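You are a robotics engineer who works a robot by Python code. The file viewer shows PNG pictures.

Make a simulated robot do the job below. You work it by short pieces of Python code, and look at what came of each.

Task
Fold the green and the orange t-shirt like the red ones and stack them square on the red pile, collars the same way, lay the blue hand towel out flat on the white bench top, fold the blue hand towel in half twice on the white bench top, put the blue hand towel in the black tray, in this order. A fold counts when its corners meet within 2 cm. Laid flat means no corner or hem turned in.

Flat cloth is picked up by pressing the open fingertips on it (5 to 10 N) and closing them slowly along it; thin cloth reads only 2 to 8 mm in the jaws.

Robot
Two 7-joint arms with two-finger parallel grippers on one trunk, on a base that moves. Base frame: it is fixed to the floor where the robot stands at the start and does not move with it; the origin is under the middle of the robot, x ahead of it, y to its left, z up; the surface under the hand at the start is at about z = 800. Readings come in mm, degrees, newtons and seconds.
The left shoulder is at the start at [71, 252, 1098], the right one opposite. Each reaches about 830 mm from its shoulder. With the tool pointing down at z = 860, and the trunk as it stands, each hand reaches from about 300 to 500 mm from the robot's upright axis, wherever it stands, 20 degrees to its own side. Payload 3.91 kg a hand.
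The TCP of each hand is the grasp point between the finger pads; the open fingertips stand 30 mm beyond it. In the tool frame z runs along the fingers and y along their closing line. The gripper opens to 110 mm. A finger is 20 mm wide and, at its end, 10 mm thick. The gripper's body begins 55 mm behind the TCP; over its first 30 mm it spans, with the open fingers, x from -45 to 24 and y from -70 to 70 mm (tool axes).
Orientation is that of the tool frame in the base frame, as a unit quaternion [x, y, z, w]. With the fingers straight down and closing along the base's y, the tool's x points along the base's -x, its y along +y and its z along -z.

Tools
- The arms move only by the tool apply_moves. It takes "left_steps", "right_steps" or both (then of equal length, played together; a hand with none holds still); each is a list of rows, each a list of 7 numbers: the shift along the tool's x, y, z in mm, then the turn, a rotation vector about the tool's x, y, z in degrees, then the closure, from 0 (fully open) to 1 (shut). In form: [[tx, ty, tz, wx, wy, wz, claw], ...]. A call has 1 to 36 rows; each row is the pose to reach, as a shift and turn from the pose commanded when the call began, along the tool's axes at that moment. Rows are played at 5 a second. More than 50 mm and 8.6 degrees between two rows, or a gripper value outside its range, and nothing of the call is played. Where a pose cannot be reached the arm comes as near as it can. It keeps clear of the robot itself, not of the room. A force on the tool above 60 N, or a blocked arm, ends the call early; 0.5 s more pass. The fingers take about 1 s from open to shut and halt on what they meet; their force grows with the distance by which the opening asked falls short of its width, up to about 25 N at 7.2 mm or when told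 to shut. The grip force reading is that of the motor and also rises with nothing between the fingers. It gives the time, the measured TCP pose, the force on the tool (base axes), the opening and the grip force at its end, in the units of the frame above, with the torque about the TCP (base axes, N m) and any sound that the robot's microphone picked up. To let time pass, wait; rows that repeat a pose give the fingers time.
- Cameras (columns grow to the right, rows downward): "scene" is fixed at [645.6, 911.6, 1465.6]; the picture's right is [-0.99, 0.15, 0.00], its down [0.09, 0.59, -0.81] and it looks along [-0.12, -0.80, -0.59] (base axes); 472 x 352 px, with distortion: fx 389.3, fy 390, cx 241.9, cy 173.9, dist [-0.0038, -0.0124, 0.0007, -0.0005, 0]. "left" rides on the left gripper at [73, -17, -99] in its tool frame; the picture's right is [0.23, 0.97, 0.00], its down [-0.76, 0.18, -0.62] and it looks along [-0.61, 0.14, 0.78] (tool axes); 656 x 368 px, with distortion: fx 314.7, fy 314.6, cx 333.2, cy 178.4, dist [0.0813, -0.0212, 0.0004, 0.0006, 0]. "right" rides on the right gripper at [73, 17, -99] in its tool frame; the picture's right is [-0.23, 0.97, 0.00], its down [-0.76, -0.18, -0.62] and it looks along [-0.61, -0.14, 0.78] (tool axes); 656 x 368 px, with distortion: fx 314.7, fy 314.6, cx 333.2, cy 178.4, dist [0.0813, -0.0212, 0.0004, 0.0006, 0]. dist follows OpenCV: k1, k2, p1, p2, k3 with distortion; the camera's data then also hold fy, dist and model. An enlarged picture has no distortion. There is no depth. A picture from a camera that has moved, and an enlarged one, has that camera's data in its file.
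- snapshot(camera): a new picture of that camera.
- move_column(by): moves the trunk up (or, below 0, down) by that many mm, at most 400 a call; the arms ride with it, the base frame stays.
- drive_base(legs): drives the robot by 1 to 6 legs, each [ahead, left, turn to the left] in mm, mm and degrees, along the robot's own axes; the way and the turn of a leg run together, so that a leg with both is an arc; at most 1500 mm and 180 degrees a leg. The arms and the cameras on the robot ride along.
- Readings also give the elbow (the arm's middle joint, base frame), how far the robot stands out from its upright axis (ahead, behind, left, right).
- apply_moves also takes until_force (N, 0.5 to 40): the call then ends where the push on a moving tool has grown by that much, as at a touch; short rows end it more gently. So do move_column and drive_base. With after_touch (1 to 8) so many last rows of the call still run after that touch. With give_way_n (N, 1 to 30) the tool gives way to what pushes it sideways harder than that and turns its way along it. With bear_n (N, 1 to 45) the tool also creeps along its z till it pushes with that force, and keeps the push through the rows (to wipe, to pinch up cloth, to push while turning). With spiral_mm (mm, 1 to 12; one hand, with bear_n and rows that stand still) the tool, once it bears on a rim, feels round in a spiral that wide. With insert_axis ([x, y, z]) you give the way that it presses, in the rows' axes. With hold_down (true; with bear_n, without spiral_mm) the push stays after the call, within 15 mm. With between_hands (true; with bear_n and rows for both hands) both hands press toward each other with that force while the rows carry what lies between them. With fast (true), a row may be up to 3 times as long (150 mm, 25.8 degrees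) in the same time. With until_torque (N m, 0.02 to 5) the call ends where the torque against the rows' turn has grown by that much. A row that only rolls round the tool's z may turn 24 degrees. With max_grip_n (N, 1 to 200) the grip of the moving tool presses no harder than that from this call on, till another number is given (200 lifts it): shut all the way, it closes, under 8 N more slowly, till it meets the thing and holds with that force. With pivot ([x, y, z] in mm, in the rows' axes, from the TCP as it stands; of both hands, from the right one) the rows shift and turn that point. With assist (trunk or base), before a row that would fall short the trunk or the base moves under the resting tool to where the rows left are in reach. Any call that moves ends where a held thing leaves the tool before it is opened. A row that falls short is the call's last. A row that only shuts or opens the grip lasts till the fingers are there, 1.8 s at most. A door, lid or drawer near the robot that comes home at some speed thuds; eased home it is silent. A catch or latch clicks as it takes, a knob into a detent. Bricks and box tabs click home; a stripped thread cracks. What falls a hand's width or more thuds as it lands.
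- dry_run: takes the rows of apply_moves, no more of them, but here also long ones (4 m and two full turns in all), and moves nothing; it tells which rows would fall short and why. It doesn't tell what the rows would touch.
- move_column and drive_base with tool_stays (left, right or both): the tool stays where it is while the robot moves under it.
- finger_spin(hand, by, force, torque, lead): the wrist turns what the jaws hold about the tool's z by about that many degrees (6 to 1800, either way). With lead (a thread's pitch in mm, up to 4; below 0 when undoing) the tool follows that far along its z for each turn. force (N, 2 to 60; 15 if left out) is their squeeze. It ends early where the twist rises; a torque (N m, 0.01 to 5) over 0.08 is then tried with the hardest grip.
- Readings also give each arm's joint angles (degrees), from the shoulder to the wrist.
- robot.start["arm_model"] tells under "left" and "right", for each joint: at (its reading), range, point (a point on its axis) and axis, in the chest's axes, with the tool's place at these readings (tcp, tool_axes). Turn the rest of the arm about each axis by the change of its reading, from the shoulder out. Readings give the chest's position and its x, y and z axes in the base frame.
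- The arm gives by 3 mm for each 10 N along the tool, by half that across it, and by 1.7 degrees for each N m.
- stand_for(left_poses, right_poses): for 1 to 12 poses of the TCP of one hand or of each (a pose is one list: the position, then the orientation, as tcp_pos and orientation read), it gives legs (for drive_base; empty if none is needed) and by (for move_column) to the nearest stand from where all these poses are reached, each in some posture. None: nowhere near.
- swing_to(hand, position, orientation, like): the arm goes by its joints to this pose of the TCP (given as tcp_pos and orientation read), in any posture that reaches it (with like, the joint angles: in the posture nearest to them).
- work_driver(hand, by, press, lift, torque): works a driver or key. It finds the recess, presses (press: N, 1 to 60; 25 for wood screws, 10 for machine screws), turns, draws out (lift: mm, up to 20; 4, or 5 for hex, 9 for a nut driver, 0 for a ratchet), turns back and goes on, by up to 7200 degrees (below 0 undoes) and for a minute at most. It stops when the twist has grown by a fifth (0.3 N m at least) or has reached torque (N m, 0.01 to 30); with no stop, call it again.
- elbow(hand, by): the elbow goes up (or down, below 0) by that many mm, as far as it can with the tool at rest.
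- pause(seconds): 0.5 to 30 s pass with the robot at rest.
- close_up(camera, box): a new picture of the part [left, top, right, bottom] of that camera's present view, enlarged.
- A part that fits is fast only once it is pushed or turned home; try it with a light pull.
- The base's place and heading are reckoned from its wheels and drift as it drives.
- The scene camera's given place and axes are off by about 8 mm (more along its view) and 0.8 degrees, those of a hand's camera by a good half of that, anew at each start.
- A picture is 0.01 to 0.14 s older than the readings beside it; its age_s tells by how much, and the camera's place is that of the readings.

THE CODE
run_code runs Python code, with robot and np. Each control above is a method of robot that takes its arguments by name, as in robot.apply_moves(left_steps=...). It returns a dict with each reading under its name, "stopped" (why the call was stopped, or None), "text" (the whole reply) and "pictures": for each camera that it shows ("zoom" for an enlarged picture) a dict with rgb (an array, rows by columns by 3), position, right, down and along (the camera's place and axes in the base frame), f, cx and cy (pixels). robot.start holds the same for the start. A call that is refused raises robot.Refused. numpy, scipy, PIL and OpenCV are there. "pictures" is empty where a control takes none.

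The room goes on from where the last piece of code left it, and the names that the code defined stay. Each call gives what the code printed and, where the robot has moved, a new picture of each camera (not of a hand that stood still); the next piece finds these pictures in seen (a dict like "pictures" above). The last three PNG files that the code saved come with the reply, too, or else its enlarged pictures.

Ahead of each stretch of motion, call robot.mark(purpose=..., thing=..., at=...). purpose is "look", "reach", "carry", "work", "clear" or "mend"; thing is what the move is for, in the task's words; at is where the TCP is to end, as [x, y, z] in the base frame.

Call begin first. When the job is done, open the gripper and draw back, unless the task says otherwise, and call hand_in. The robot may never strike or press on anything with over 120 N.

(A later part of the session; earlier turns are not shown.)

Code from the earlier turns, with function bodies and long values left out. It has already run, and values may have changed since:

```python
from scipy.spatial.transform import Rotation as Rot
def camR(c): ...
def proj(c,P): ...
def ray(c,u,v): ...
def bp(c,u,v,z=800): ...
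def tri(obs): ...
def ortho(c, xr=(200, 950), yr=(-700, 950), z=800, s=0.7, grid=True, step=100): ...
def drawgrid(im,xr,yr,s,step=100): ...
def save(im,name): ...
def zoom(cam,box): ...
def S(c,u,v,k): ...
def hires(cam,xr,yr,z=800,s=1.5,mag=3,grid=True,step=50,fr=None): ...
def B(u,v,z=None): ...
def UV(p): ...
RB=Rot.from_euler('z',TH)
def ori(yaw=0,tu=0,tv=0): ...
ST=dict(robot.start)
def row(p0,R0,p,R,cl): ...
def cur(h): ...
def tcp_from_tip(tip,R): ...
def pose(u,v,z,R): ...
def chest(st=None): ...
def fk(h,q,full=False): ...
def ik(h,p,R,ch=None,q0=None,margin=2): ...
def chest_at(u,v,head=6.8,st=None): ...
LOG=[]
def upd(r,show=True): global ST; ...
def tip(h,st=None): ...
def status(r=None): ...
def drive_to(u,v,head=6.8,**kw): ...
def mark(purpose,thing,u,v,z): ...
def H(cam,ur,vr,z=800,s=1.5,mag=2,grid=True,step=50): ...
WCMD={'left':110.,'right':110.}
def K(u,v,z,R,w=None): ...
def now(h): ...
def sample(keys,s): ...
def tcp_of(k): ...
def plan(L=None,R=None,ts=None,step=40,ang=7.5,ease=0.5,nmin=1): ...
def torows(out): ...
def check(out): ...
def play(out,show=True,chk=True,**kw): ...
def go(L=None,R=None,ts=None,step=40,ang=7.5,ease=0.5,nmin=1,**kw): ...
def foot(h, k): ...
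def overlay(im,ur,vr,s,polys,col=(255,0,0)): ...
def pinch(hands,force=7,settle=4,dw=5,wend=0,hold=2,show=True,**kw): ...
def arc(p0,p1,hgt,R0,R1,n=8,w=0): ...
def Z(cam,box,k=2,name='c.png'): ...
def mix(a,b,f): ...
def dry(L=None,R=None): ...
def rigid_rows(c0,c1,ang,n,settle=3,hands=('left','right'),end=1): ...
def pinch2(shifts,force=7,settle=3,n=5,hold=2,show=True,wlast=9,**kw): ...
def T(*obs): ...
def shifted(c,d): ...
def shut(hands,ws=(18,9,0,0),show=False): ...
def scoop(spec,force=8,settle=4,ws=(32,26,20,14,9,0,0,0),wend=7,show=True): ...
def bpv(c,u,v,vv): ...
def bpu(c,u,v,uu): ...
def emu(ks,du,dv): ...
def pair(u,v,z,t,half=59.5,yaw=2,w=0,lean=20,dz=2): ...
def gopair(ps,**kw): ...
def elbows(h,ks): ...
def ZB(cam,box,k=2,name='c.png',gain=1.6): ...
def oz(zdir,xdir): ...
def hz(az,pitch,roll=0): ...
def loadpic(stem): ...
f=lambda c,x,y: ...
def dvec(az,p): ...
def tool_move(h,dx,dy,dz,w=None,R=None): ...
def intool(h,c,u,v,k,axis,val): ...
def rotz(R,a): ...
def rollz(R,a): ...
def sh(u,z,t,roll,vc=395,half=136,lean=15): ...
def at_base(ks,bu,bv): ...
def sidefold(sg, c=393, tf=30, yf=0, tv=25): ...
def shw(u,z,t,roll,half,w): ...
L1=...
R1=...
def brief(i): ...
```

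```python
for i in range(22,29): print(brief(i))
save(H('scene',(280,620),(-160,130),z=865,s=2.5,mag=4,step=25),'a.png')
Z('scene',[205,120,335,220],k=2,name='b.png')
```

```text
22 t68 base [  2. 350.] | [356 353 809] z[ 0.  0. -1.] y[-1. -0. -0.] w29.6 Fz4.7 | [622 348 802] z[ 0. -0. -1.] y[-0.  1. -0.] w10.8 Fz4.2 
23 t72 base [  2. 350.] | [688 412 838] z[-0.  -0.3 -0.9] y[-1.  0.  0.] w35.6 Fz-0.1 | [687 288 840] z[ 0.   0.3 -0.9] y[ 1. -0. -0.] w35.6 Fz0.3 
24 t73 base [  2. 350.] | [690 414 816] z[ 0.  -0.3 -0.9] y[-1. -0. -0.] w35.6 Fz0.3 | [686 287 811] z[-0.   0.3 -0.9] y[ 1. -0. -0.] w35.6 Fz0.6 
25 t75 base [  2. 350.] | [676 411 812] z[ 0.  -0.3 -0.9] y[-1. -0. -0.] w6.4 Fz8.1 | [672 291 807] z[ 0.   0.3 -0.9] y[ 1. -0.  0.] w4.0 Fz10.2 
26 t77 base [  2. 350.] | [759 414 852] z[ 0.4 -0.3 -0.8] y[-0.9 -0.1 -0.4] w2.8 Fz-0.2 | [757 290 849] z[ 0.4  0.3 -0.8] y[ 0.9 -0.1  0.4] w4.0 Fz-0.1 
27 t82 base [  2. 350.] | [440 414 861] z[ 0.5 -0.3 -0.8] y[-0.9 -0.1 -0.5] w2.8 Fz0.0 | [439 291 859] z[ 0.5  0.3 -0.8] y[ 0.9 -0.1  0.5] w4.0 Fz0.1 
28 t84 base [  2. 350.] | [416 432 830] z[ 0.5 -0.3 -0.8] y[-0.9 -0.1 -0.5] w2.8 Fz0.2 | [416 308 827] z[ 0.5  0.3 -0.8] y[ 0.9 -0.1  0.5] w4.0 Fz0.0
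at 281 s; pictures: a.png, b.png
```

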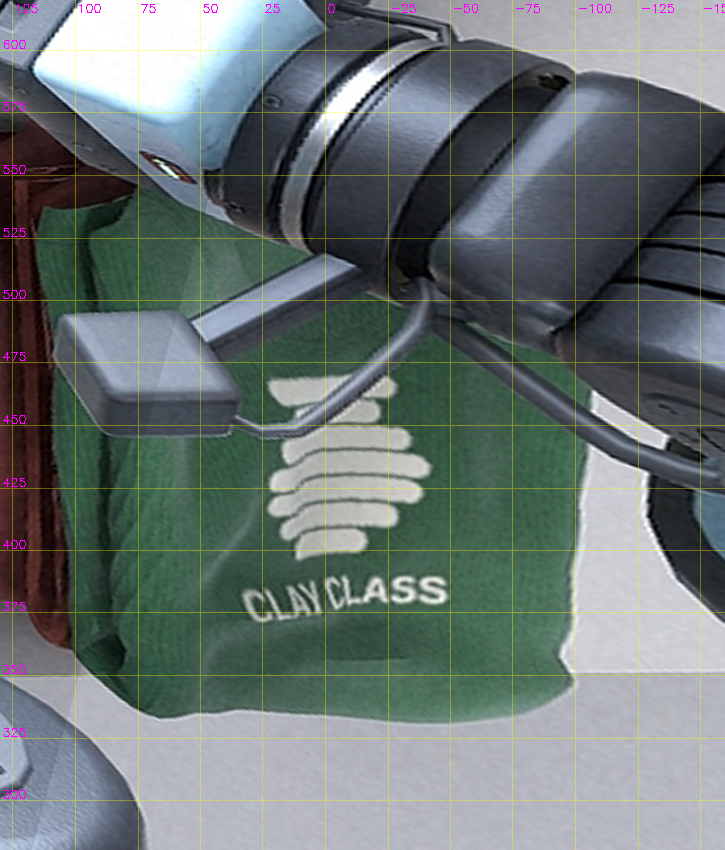

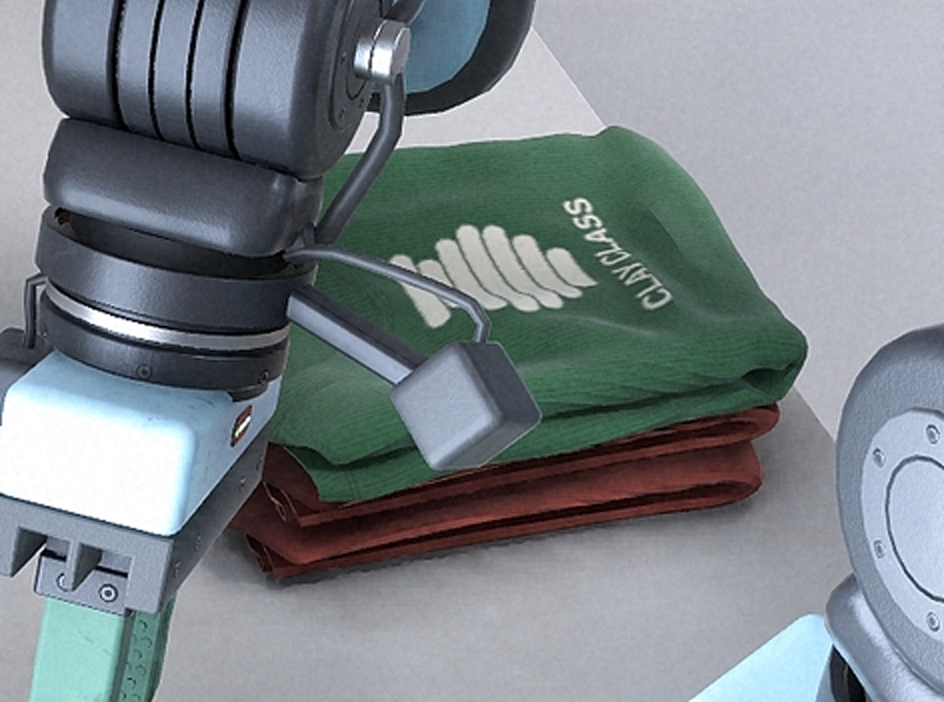

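```python
def half_keys(tu0):
    ps=[pair(729,390,838,tu0,62,0,36),pair(729,390,806,tu0,62,0,36),pair(715,390,808,tu0,62,0),pair(760,390,835,15,62,0),pair(810,390,852,27,62,0),pair(630,390,1000,20,62,0),pair(430,393,830,28,62,0),pair(400,393,850,12,62,0)]
    return [p[0] for p in ps],[p[1] for p in ps]
for tu0 in (0,-5):
    L,R=half_keys(tu0)
    print(tu0,dry(at_base(L,48,390),at_base(R,48,390)))
```

```text
0 left hand would fall short: row 7 (row 7: joint 4 at its end (1 is at the shoulder); short by 9.0 mm and 0.0 degrees; another posture of the arm reaches the last pose; with assist the robot looks for a place from which the rows are in reach)
-5 left hand would fall short: row 7 (row 7: joint 4 at its end (1 is at the shoulder); short by 9.0 mm and 0.0 degrees; another posture of the arm reaches the last pose; with assist the robot looks for a place from which the rows are in reach)
at 281 s; pictures: scene
```

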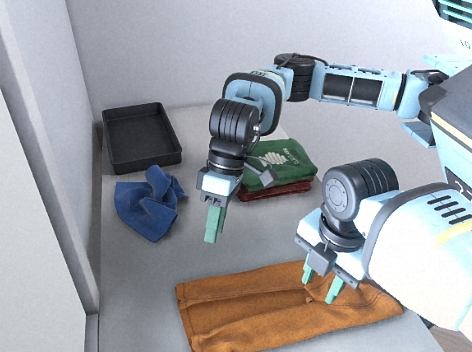

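```python
mark('reach','orange t-shirt',729,390,836)
r=drive_to(44,390)
Lp,Rp=pair(729,390,836,-3,62,-1,36)
r=go(L=[K(660,452,900,ori(70,2,-14),36),Lp],R=[K(700,310,890,ori(-70,5,18),36),Rp],ang=8.2)
save(H('left',(660,800),(380,540),z=808,s=4,mag=2,step=25),'a.png')
save(H('right',(660,800),(250,410),z=806,s=4,mag=2,step=25),'b.png')
save(H('scene',(250,800),(230,600),z=808,s=1.6,mag=3),'c.png')
```

```text
leg [  5.6 -43.5   0. ]
t 282.3 stopped None base [ 47.4 388.7] 6.8 chest z 1107.0
  left tip [525.6 435.2 949.7] dir [0.09, -0.09, -0.99] w 36.4 gf 0.0 F [0.0, 0.1, -0.1] q [133.3, 24.8, -93.4, 105.4, -81.9, 83.2, -69.3]
  right tip [666.7 265.5 940.4] dir [0.25, 0.26, -0.93] w 34.8 gf 0.0 F [-0.1, -0.4, -0.3] q [122.9, 33.7, -86.0, 88.6, -91.4, 74.9, -94.9]
t 284.9 stopped None base [ 47.3 388.6] 6.8 chest z 1107.0
  left tip [729.3 451.6 838.3] dir [-0.05, -0.34, -0.94] w 36.4 gf 0.1 F [-0.3, 0.0, 0.0] q [115.1, 3.8, -89.6, 29.2, -72.8, 80.1, -67.9]
  right tip [727.8 328.3 836.5] dir [-0.05, 0.35, -0.94] w 34.8 gf 0.1 F [-0.4, 0.1, -0.2] q [113.4, 3.6, -83.9, 29.8, -78.6, 81.3, -65.1]
  > left joints allow a turn about the tool's z of: [100.0, -240.0]
  > right joints allow a turn about the tool's z of: [240.0, -100.0]
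at 285 s; pictures: scene, right, left, a.png, b.png, c.png
```

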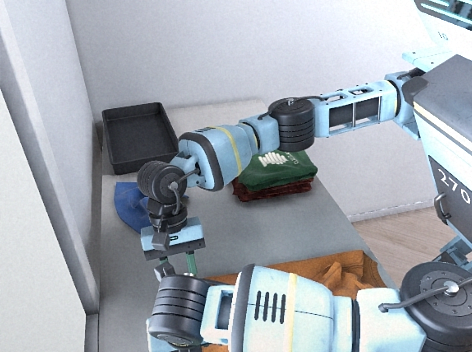

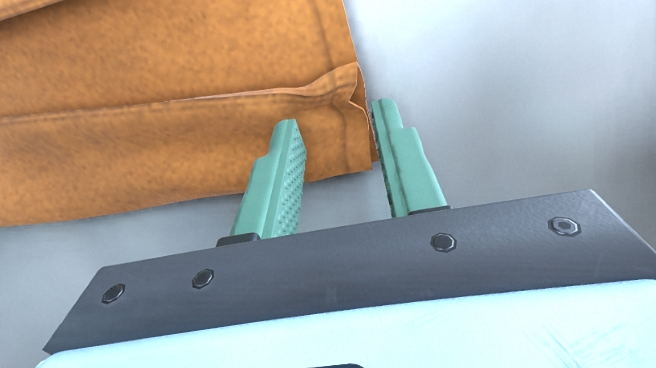

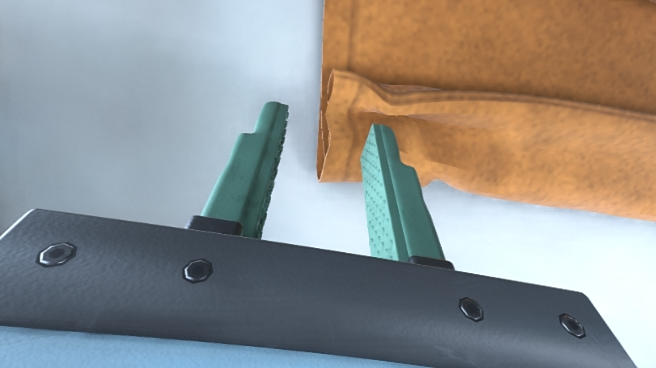

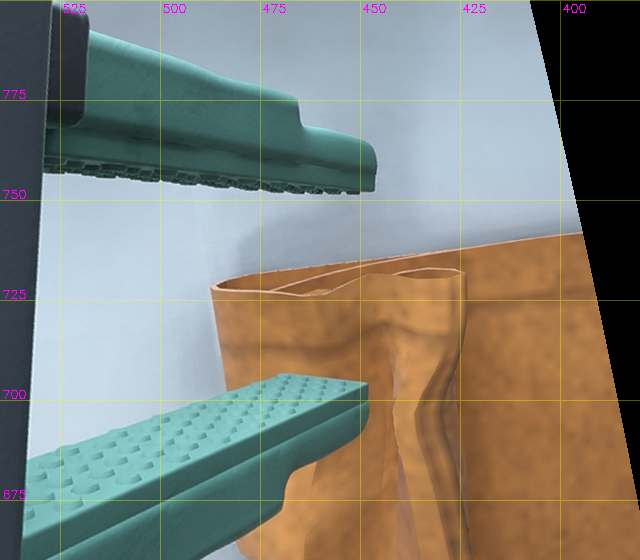

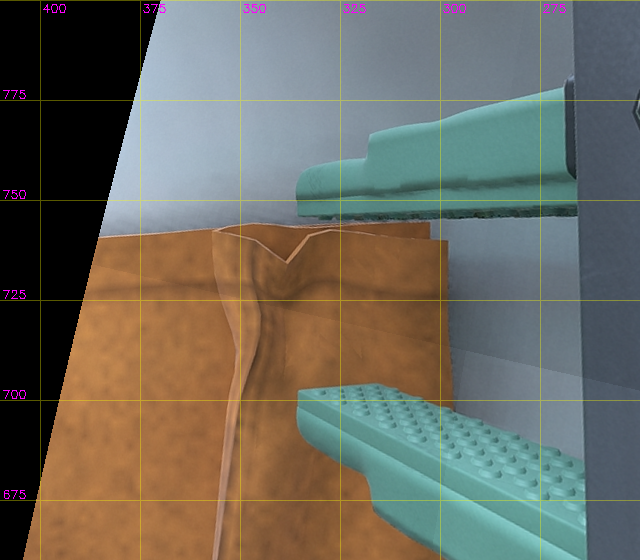

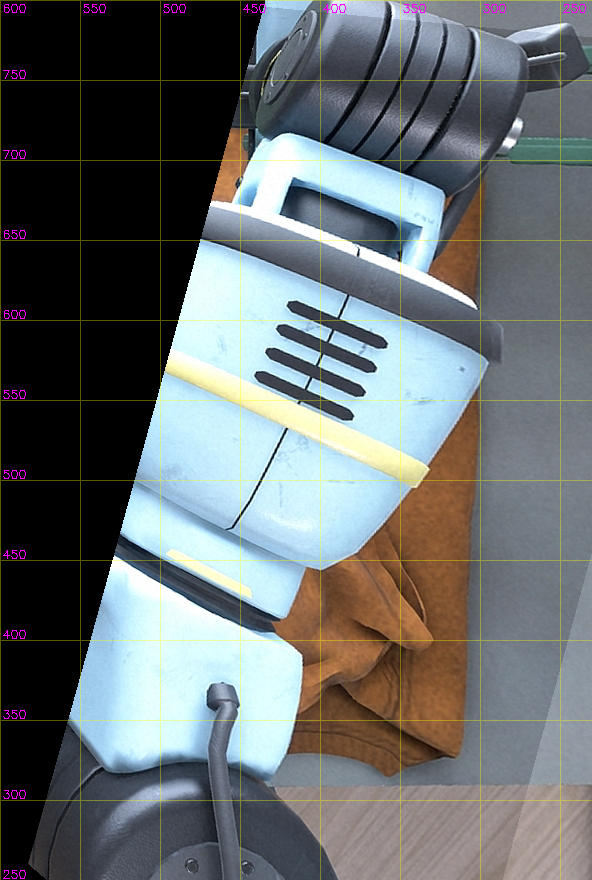

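```python
mark('reach','orange t-shirt',712,390,807)
r=go(L=[K(720.5,454,811,ori(90,-4.5,-20),36)],R=[K(729,328,808,ori(-90,-4.5,20),36)],step=14,nmin=3)
save(H('left',(660,800),(380,540),z=804,s=4,mag=2,step=25),'a.png')
save(H('right',(660,800),(250,410),z=803,s=4,mag=2,step=25),'b.png')
```

```text
t 286.1 stopped None base [ 47.4 388.5] 6.8 chest z 1107.2
  left tip [720.8 454.2 811.4] dir [-0.08, -0.34, -0.94] w 36.4 gf 0.1 F [-0.4, 0.1, 1.6] q [112.6, 4.1, -90.0, 29.5, -72.9, 79.3, -67.7]
  right tip [727.4 328.2 807.6] dir [-0.08, 0.34, -0.94] w 34.8 gf 0.0 F [-0.2, 0.0, 0.2] q [112.3, -8.1, -88.3, 5.0, -72.7, 82.9, -79.2]
  > left joints allow a turn about the tool's z of: [100.0, -240.0]
  > right joints allow a turn about the tool's z of: [10.0, 0.0]
at 286 s; pictures: scene, right, left, a.png, b.png
```

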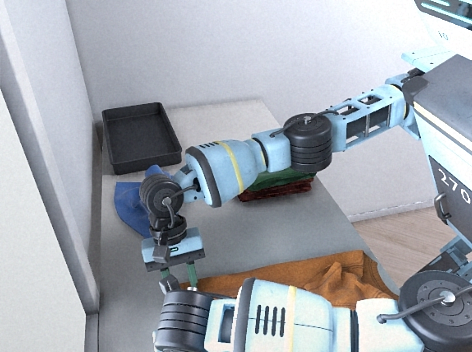

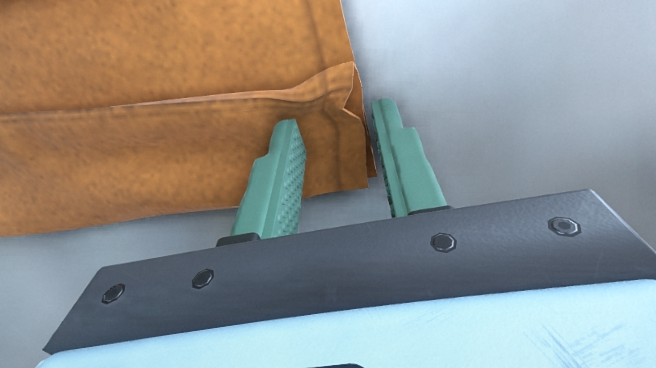

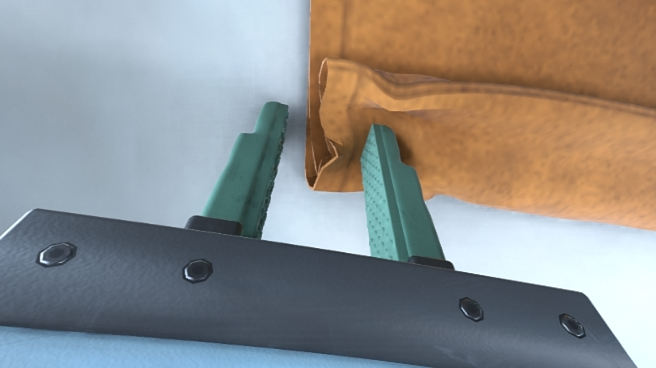

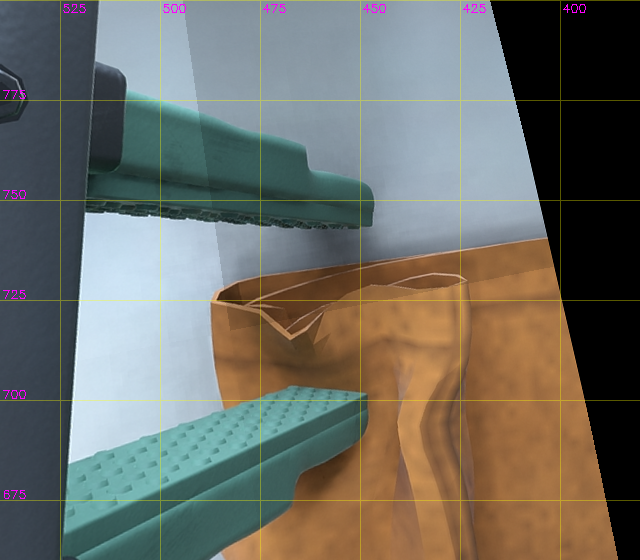

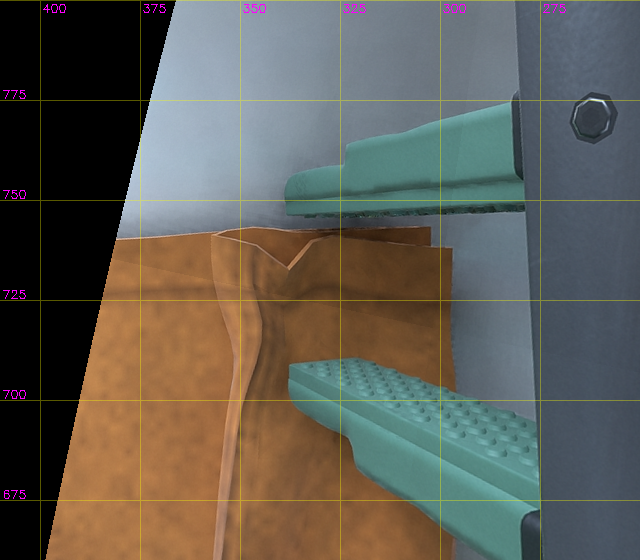

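```python
r=scoop({'left':(90,-20,-4.5,-8,1),'right':(-90,20,-4,-7,1)},force=8,settle=3,ws=(31,25,19,13,8,0,0,0),wend=5)
```

```text
t 288.0 stopped None base [ 47.4 388.6] 6.8 chest z 1107.1
  left tip [714.9 452.5 810.4] dir [-0.09, -0.34, -0.94] w 24.8 gf 0.0 F [0.8, 0.5, 6.9] q [112.5, 4.6, -90.0, 31.0, -72.8, 79.6, -66.4]
  right tip [723.7 330.5 805.6] dir [-0.08, 0.34, -0.94] w 24.4 gf 0.0 F [0.2, 0.3, 8.0] q [112.1, -9.3, -88.4, 3.1, -72.9, 83.3, -80.1]
  > right hand out of reach, approached as far as the arm can: row 5 (row 5: joint 4 at its end (1 is at the shoulder); short by 1.0 mm and 0.0 degrees)
  > left joints allow a turn about the tool's z of: [100.0, -240.0]
  > right joints allow a turn about the tool's z of: [250.0, -80.0]
at 288 s; pictures: scene, right, left
```

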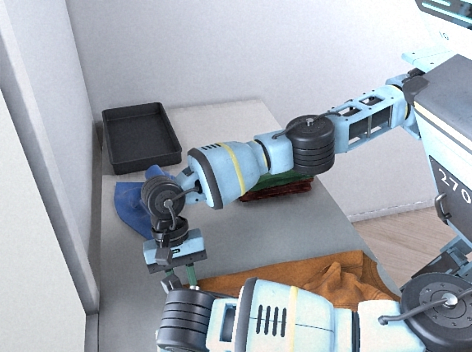

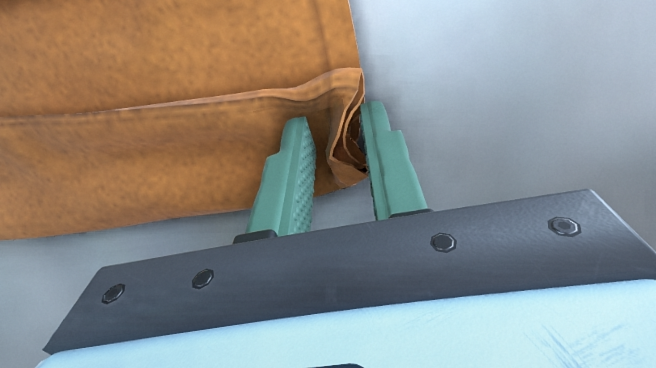

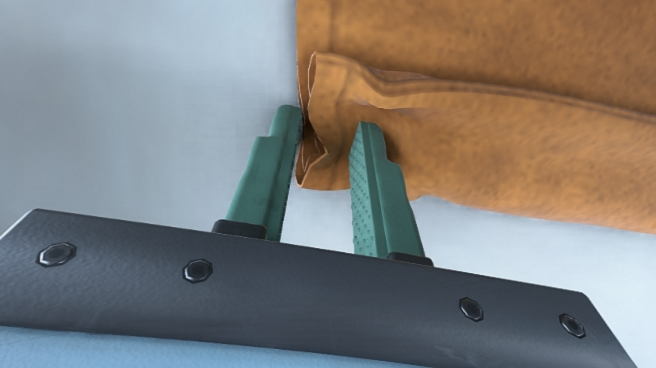

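```python
WCMD['left']=25.;WCMD['right']=25.
r=scoop({'left':(90,-20,-5.3,-8,1),'right':(-90,20,-4,-3,1)},force=8,settle=1,ws=(19,13,8,0,0,0),wend=5)
```

```text
t 289.3 stopped None base [ 47.3 388.5] 6.8 chest z 1107.3
  left tip [711.5 451.9 810.6] dir [-0.09, -0.34, -0.93] w 17.2 gf 1.2 F [-0.8, -0.7, 8.2] q [112.4, 5.6, -90.0, 32.9, -72.7, 79.4, -65.6]
  right tip [723.5 330.5 805.8] dir [-0.08, 0.34, -0.94] w 18.0 gf 1.6 F [-1.5, -1.0, 7.7] q [112.0, -8.2, -88.4, 5.4, -72.9, 83.0, -79.0]
  > right hand out of reach, approached as far as the arm can: row 2 (row 2: joint 4 at its end (1 is at the shoulder); short by 3.0 mm and 1.0 degrees)
  > left joints allow a turn about the tool's z of: [100.0, -240.0]
  > right joints allow a turn about the tool's z of: [250.0, -80.0]
at 289 s; pictures: scene, right, left
```

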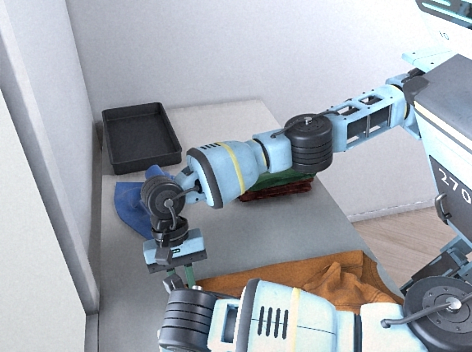

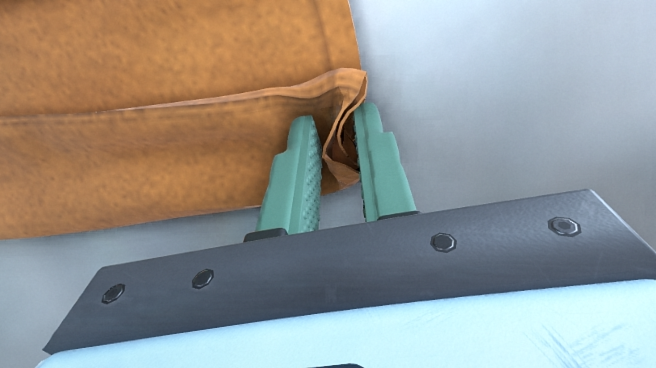

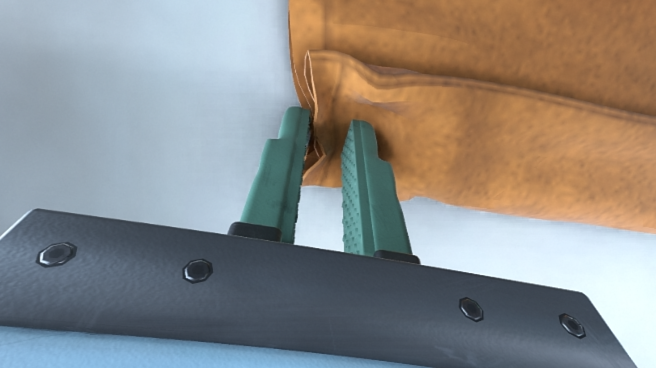

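```python
def rows_close(h,du,ws,w0):
    p0,R0=cur(h); t=R0.inv().apply(np.array(list(B(du,0))+[0.])); out=[]
    for w in ws:
        f=min(1,(w0-w)/(w0-5)); out.append([float(t[0]*f),float(t[1]*f),float(t[2]*f),0,0,0,float(1-w/110)])
    WCMD[h]=0.; return out
ws=(13,8,0,0,0)
r=upd(robot.apply_moves(left_steps=rows_close('left',-5,ws,18),right_steps=rows_close('right',-3,ws,18)))
```

```text
t 290.7 stopped stopped in row 3 (right hand): the held thing left the tool; the commanded pose is now the measured one base [ 47.3 388.6] 6.8 chest z 1107.2
  left tip [708.6 451.1 812.2] dir [-0.1, -0.35, -0.93] w 8.0 gf 3.4 F [0.0, 0.2, 2.6] q [112.5, 6.9, -90.0, 36.0, -72.9, 79.0, -63.8]
  right tip [724.5 331.1 806.8] dir [-0.08, 0.34, -0.94] w 4.4 gf 7.4 F [0.1, 0.2, 2.1] q [112.2, -9.8, -88.1, 2.0, -72.7, 83.3, -80.8]
  > right hand out of reach, approached as far as the arm can: row 2 (row 2: joint 4 at its end (1 is at the shoulder); short by 3.0 mm and 0.0 degrees)
  > left joints allow a turn about the tool's z of: [110.0, -240.0]
  > right joints allow a turn about the tool's z of: [250.0, -100.0]
  > stopped in row 3 (right hand): the held thing left the tool; the commanded pose is now the measured one
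at 291 s; pictures: scene, right, left
```

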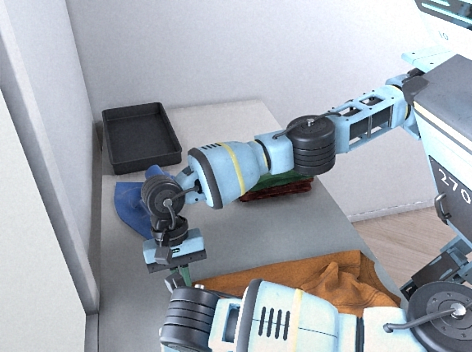

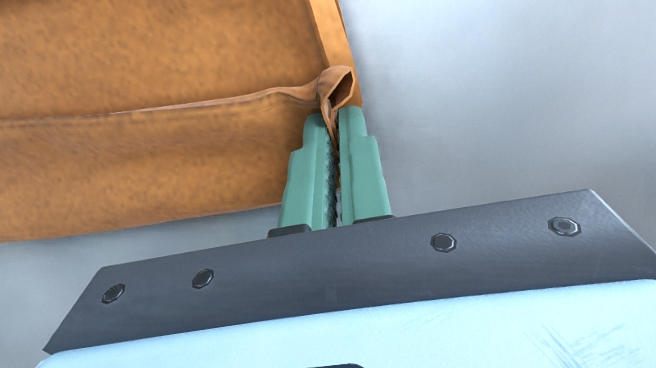

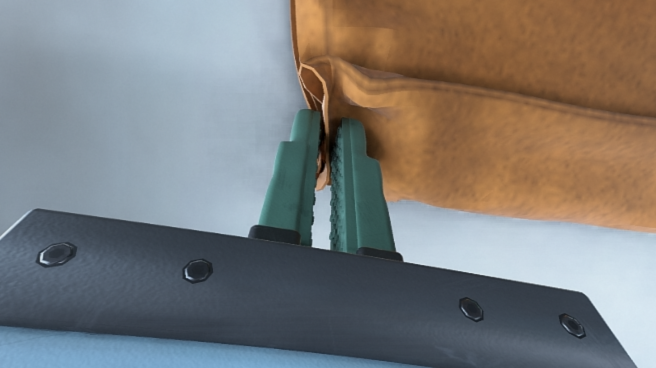

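```python
rows=[[0,0,0,0,0,0,1.0]]*3
r=upd(robot.apply_moves(left_steps=rows,right_steps=rows))
WCMD['left']=0.;WCMD['right']=0.
Z('left',[260,40,400,200],k=1.6,name='a.png');Z('right',[260,40,400,200],k=1.6,name='b.png')
```

```text
t 296.2 stopped None base [ 47.4 388.6] 6.8 chest z 1107.3
  left tip [708.7 451.  812. ] dir [-0.1, -0.35, -0.93] w 8.0 gf 3.0 F [-0.2, 0.3, 3.4] q [112.5, 6.9, -90.0, 36.0, -72.9, 79.0, -63.9]
  right tip [724.2 331.  806.5] dir [-0.08, 0.34, -0.94] w 3.6 gf 24.9 F [0.0, -0.1, 3.4] q [112.2, -10.1, -88.1, 1.3, -72.7, 83.4, -81.2]
  > left joints allow a turn about the tool's z of: [110.0, -240.0]
  > right joints allow a turn about the tool's z of: [250.0, -100.0]
at 296 s; pictures: scene, a.png, b.png
```

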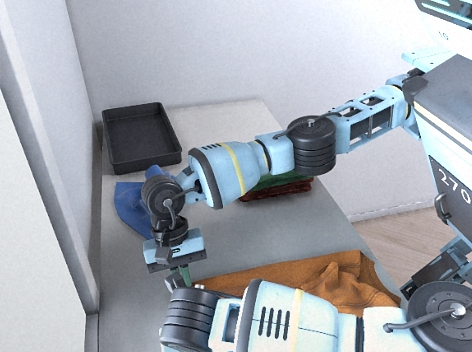

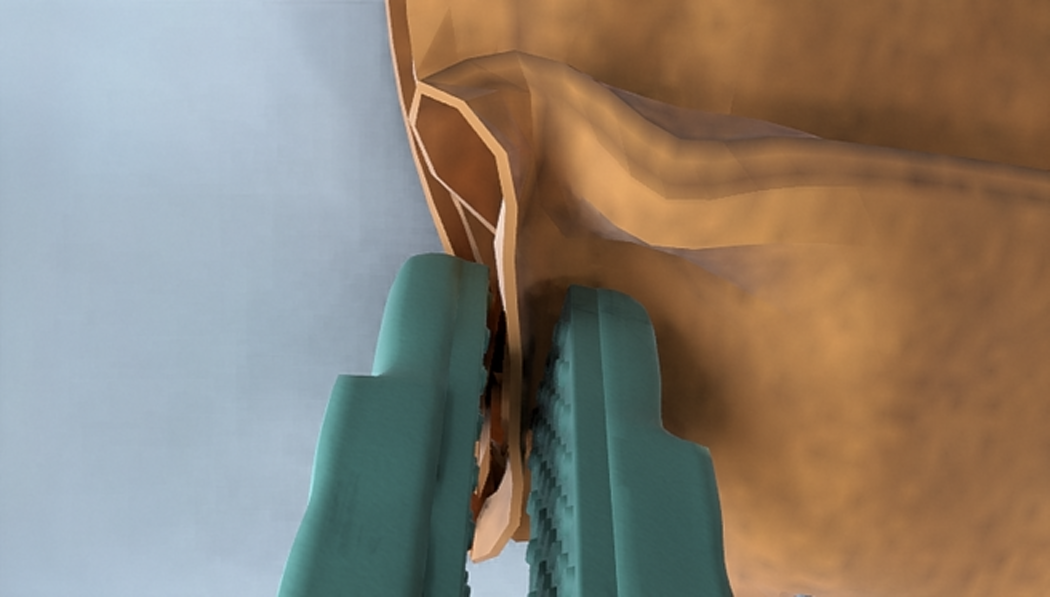

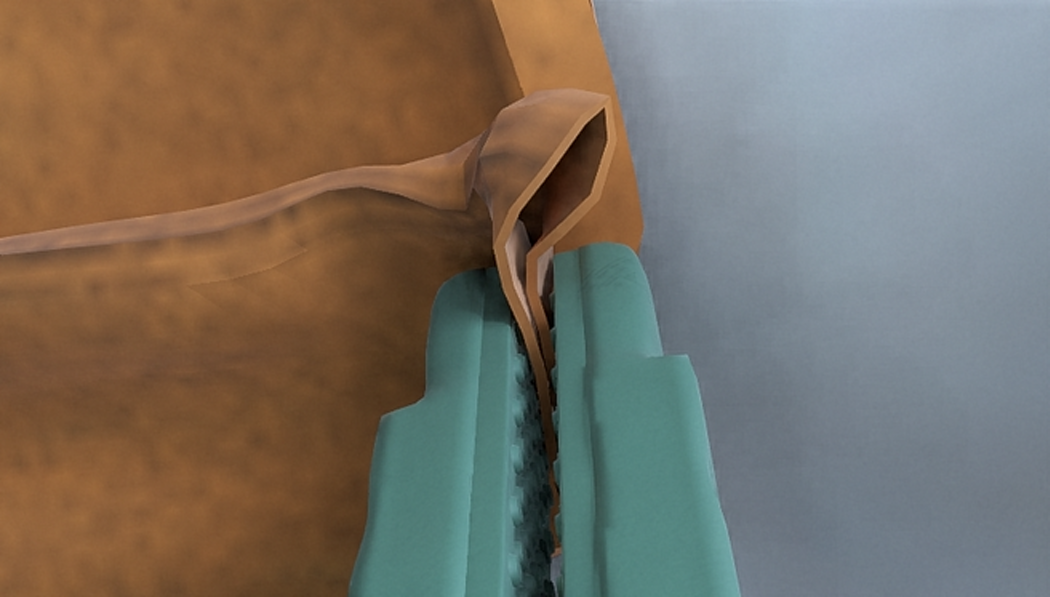

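```python
r=upd(robot.apply_moves(left_steps=[[0,0,0,0,0,0,1-3.5/110],[0,0,0,0,0,0,1.0],[0,0,0,0,0,0,1.0]]))
Z('left',[260,40,400,200],k=1.6,name='a.png')
```

```text
t 297.4 stopped None base [ 47.3 388.6] 6.8 chest z 1107.3
  left tip [708.7 451.  812.2] dir [-0.1, -0.35, -0.93] w 4.4 gf 24.7 F [-0.9, -0.1, 3.9] q [112.5, 6.8, -89.9, 35.6, -72.7, 79.1, -64.4]
  right tip [724.2 331.  806.5] dir [-0.08, 0.34, -0.94] w 3.6 gf 24.4 F [0.1, 0.0, 3.3] q [112.2, -10.1, -88.1, 1.3, -72.7, 83.4, -81.2]
  > left joints allow a turn about the tool's z of: [110.0, -240.0]
at 297 s; pictures: scene, left, a.png
```

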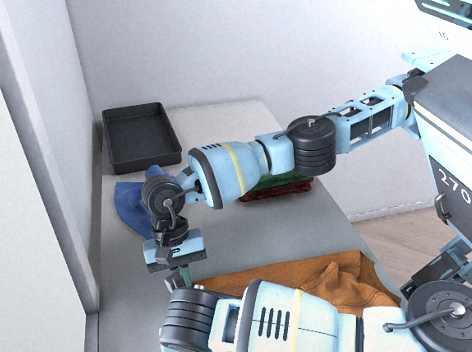

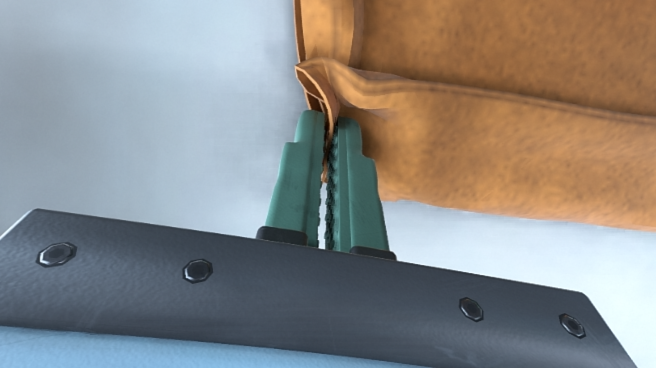

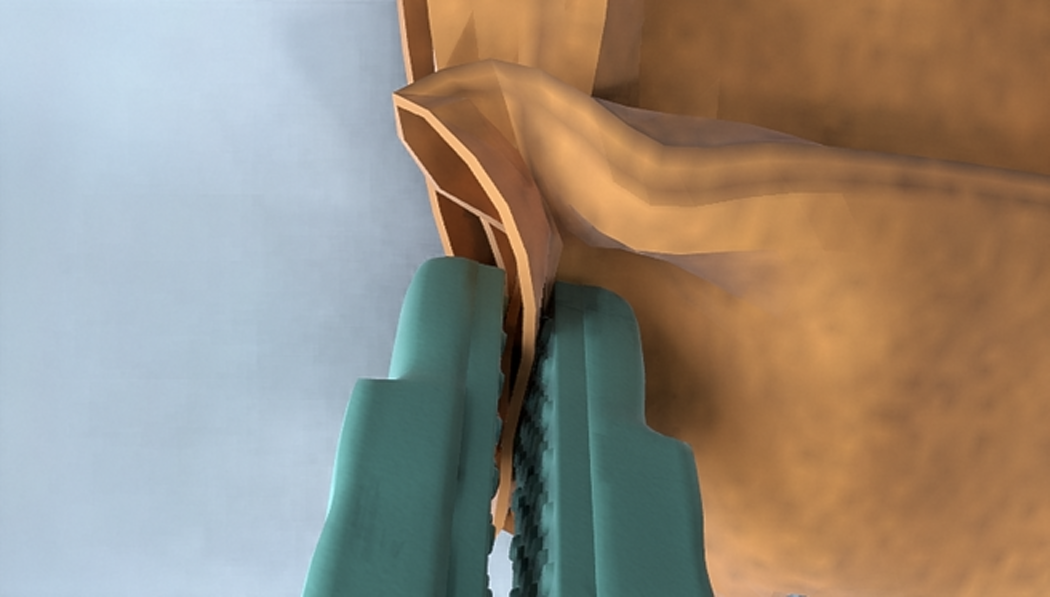

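```python
mark('work','orange t-shirt',806,391,850)
r=go(L=[K(722,452,822,ori(90,2,-20),0),K(760,453,838,ori(90,15,-20),0),K(803,453,852,ori(90,27,-20),0)],
     R=[K(734,330,818,ori(-90,5,20),0),K(770,329,835,ori(-90,16,20),0),K(812,329,849,ori(-90,27,20),0)],step=22,ang=6)
save(H('scene',(300,850),(230,600),z=808,s=1.6,mag=3),'c.png')
```

```text
NOT PLAYED: right hand would fall short: row 1, 2, 3, 4, 5, 6, 7, 8 (row 1: joint 4 at its end (1 is at the shoulder); short by 3.0 mm and 3.0 degrees; another posture of the arm reaches the last pose; with assist the robot looks for a place from which the rows are in reach)
at 297 s; pictures: scene, c.png
```

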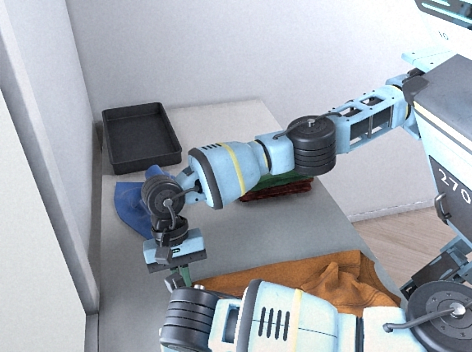

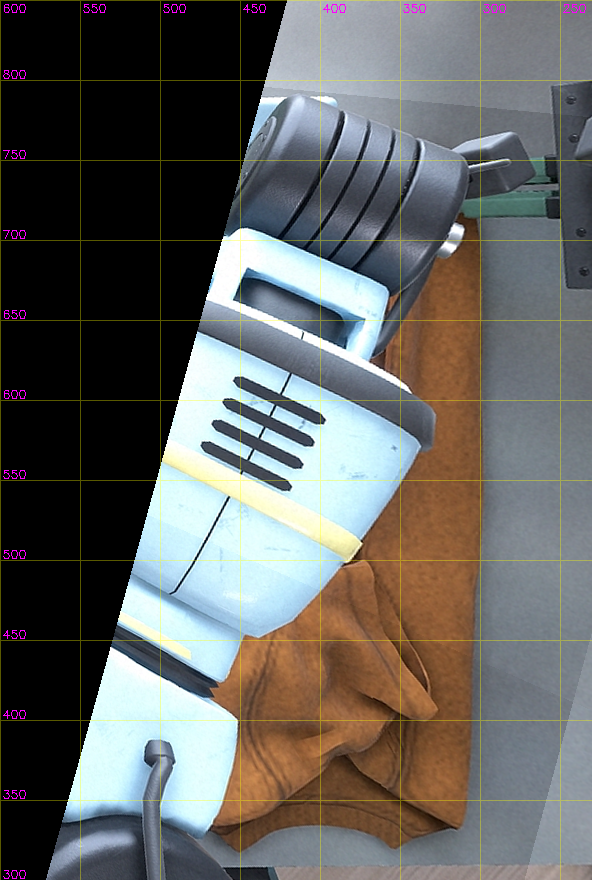

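```python
am=robot.start['arm_model']['right']
print(am)
q=np.array(ST['right_joint angles'],float)
for q4 in (-2,0,1.3,5,10,15,20,25,30,35):
    qq=q.copy(); qq[3]=q4; P=fk('right',qq,True)[2]
    print(q4,[round(float(np.linalg.norm(P[j]-P[1])),1) for j in (4,5,6)])
```

```text
{'at': [134.49, 21.54, -61.09, 111.12, -62.61, 115.46, -80.09], 'range': [[-66.0, 170.0], [-23.0, 147.0], [-147.0, 147.0], [2.0, 144.0], [-164.0, 164.0], [-115.0, 115.0], [-172.0, 172.0]], 'point': [[20.0, -182.0, 0.0], [20.0, -252.0, 0.0], [86.3, -288.7, 65.1], [237.5, -349.8, 234.0], [221.4, -263.6, 287.6], [150.1, -77.3, 349.6], [177.6, -77.4, 302.0]], 'axis': [[0.0, -1.0, 0.0], [0.7008, 0.0, -0.7134], [0.6636, -0.3672, 0.6518], [-0.7401, -0.4496, 0.5001], [-0.3412, 0.8919, 0.2969], [-0.855, -0.1633, -0.4923], [0.4993, -0.0025, -0.8664]], 'slides': [False, False, False, False, False, False, False], 'tcp': [245.0, -77.7, 185.0], 'tool_axes': [[-0.8664, 0.009, -0.4993], [0.009, 1.0, 0.0023], [0.4993, -0.0025, -0.8664]]}
-2 [430.0, 638.8, 647.7]
0 [431.0, 639.9, 648.6]
1.3 [431.7, 640.6, 649.0]
5 [433.4, 641.9, 649.9]
10 [435.1, 642.7, 649.9]
15 [436.3, 642.3, 648.7]
20 [436.8, 640.6, 646.3]
25 [436.8, 637.8, 642.7]
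30 [436.1, 633.7, 637.8]
35 [434.9, 628.4, 631.8]
at 297 s; pictures: none, as the robot has not moved
```

```python
p,R0,w=now('right')
cp,cR=chest(); P=fk('right',ST['right_joint angles'],True)[2]
dsw=RB.inv().apply(cR@(P[5]-P[1])); dsw/=np.linalg.norm(dsw); print(dsw,p)
tail=[K(734,330,818,ori(-90,5,20),0),K(770,329,835,ori(-90,16,20),0),K(812,329,849,ori(-90,27,20),0)]
for e in (1,1.5,2,3,5):
    for rep in (1,2):
        ks=[K(*(p+dsw*e+[0,0,2]),R0,0)]*rep+tail
        print(e,rep,dry(R=ks)[:200])
```

```text
[ 1.   0.2 -0.1] [724.2 331.  806.5]
1 1 right hand would fall short: row 2, 3, 4 (row 2: joint 4 at its end (1 is at the shoulder); short by 9.0 mm and 9.0 degrees; another posture of the arm reaches the last pose; with assist the robot loo
1 2 right hand would fall short: row 3, 4, 5 (row 3: joint 4 at its end (1 is at the shoulder); short by 9.0 mm and 9.0 degrees; another posture of the arm reaches the last pose; with assist the robot loo
1.5 1 every row is in reach
1.5 2 every row is in reach
2 1 every row is in reach
2 2 every row is in reach
3 1 every row is in reach
3 2 every row is in reach
5 1 right hand would fall short: row 1 (row 1: the arm is stretched; short by 4.0 mm and 0.0 degrees; another posture of the arm reaches the last pose; with assist the robot looks for a place from which t
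5 2 right hand would fall short: row 1, 2 (row 1: the arm is stretched; short by 4.0 mm and 0.0 degrees; another posture of the arm reaches the last pose; with assist the robot looks for a place from whic
at 297 s; pictures: scene
```

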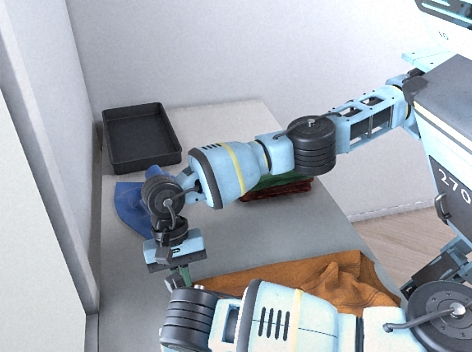

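```python
pl,Rl,_=now('left')
out=plan(L=[K(724,452,823,ori(90,3,-20),0),K(760,453,838,ori(90,15,-20),0),K(803,453,852,ori(90,27,-20),0)],
     R=[K(736,330,819,ori(-90,6,20),0),K(770,329,835,ori(-90,16,20),0),K(812,329,849,ori(-90,27,20),0)],step=22,ang=6,ease=0.3)
out['right']=[K(*(p+dsw*2.5+[0,0,2]),R0,0)]+out['right']; out['left']=[K(*(pl+[2,0,1]),Rl,0)]+out['left']
r=play(out)
save(H('scene',(300,850),(230,600),z=808,s=1.6,mag=3),'c.png')
```

```text
t 299.5 stopped None base [ 47.4 388.6] 6.8 chest z 1106.7
  left tip [803.3 454.2 850. ] dir [0.44, -0.33, -0.83] w 4.0 gf 25.2 F [-0.4, 0.0, -0.1] q [115.6, 14.0, -94.0, 52.2, -91.8, 49.9, -50.9]
  right tip [812.5 330.  847.6] dir [0.45, 0.33, -0.83] w 3.6 gf 24.5 F [-0.6, 0.0, -0.4] q [115.4, 10.6, -94.3, 46.3, -89.4, 49.7, -54.4]
  > left joints allow a turn about the tool's z of: [120.0, -220.0]
  > right joints allow a turn about the tool's z of: [220.0, -110.0]
at 300 s; pictures: scene, right, left, c.png
```

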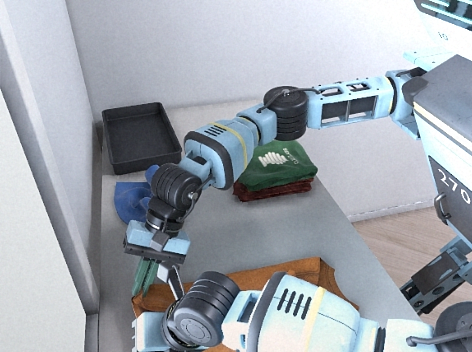

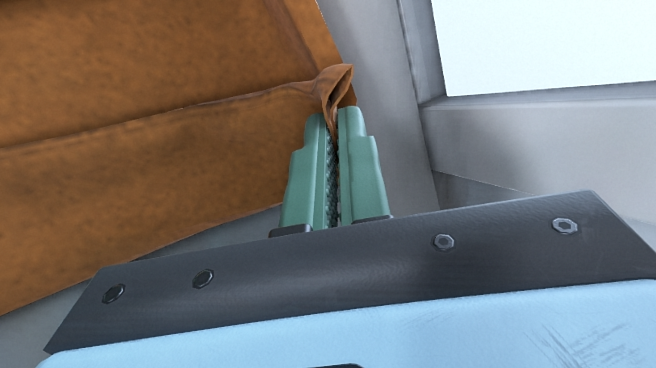

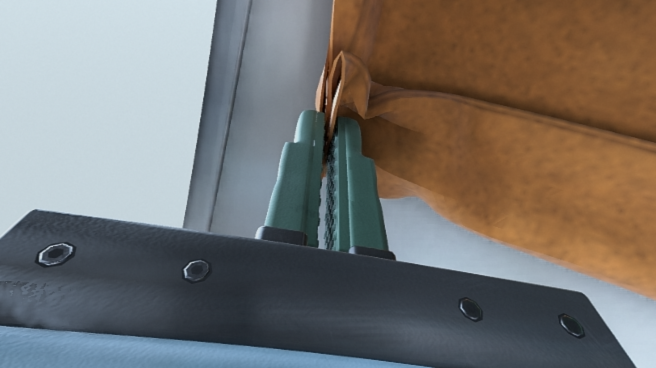

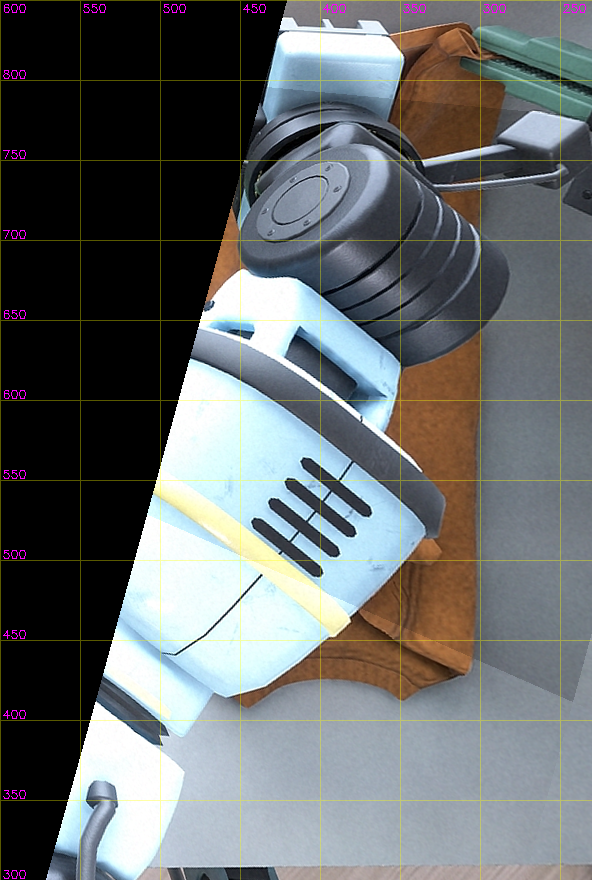

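```python
mark('work','orange t-shirt',432,393,835)
def pr(u,v,z,t,du=4,half=62,w=0):
    return (K(u-du,v+half,z+3,ori(90,t,-20),w),K(u+du,v-half,z,ori(-90,t,20),w))
ps=[pr(735,392,905,22),pr(650,393,972,16),pr(605,393,972,15),pr(520,394,912,20,3),pr(455,394,860,24,2)]
r=gopair(ps,step=34,ease=0.6)
save(H('scene',(330,700),(230,560),z=812,s=2.2,mag=3),'c.png')
save(H('left',(350,560),(330,540),z=812,s=3.5,mag=2,step=25),'a.png')
save(H('right',(350,560),(250,460),z=810,s=3.5,mag=2,step=25),'b.png')
```

```text
t 303.7 stopped None base [ 47.4 388.6] 6.8 chest z 1109.3
  left tip [452.7 454.7 861.5] dir [0.4, -0.33, -0.85] w 4.0 gf 25.1 F [-0.3, 0.0, 0.0] q [121.9, 39.8, -103.8, 140.3, -128.3, 67.5, 19.2]
  right tip [457.  330.7 860.4] dir [0.39, 0.33, -0.86] w 3.6 gf 24.3 F [-0.1, -0.1, -0.6] q [122.4, 37.7, -103.9, 138.3, -127.1, 66.9, 19.3]
  > left joints allow a turn about the tool's z of: [240.0, -200.0]
  > right joints allow a turn about the tool's z of: [200.0, -240.0]
at 304 s; pictures: scene, right, left, c.png, a.png, b.png
```

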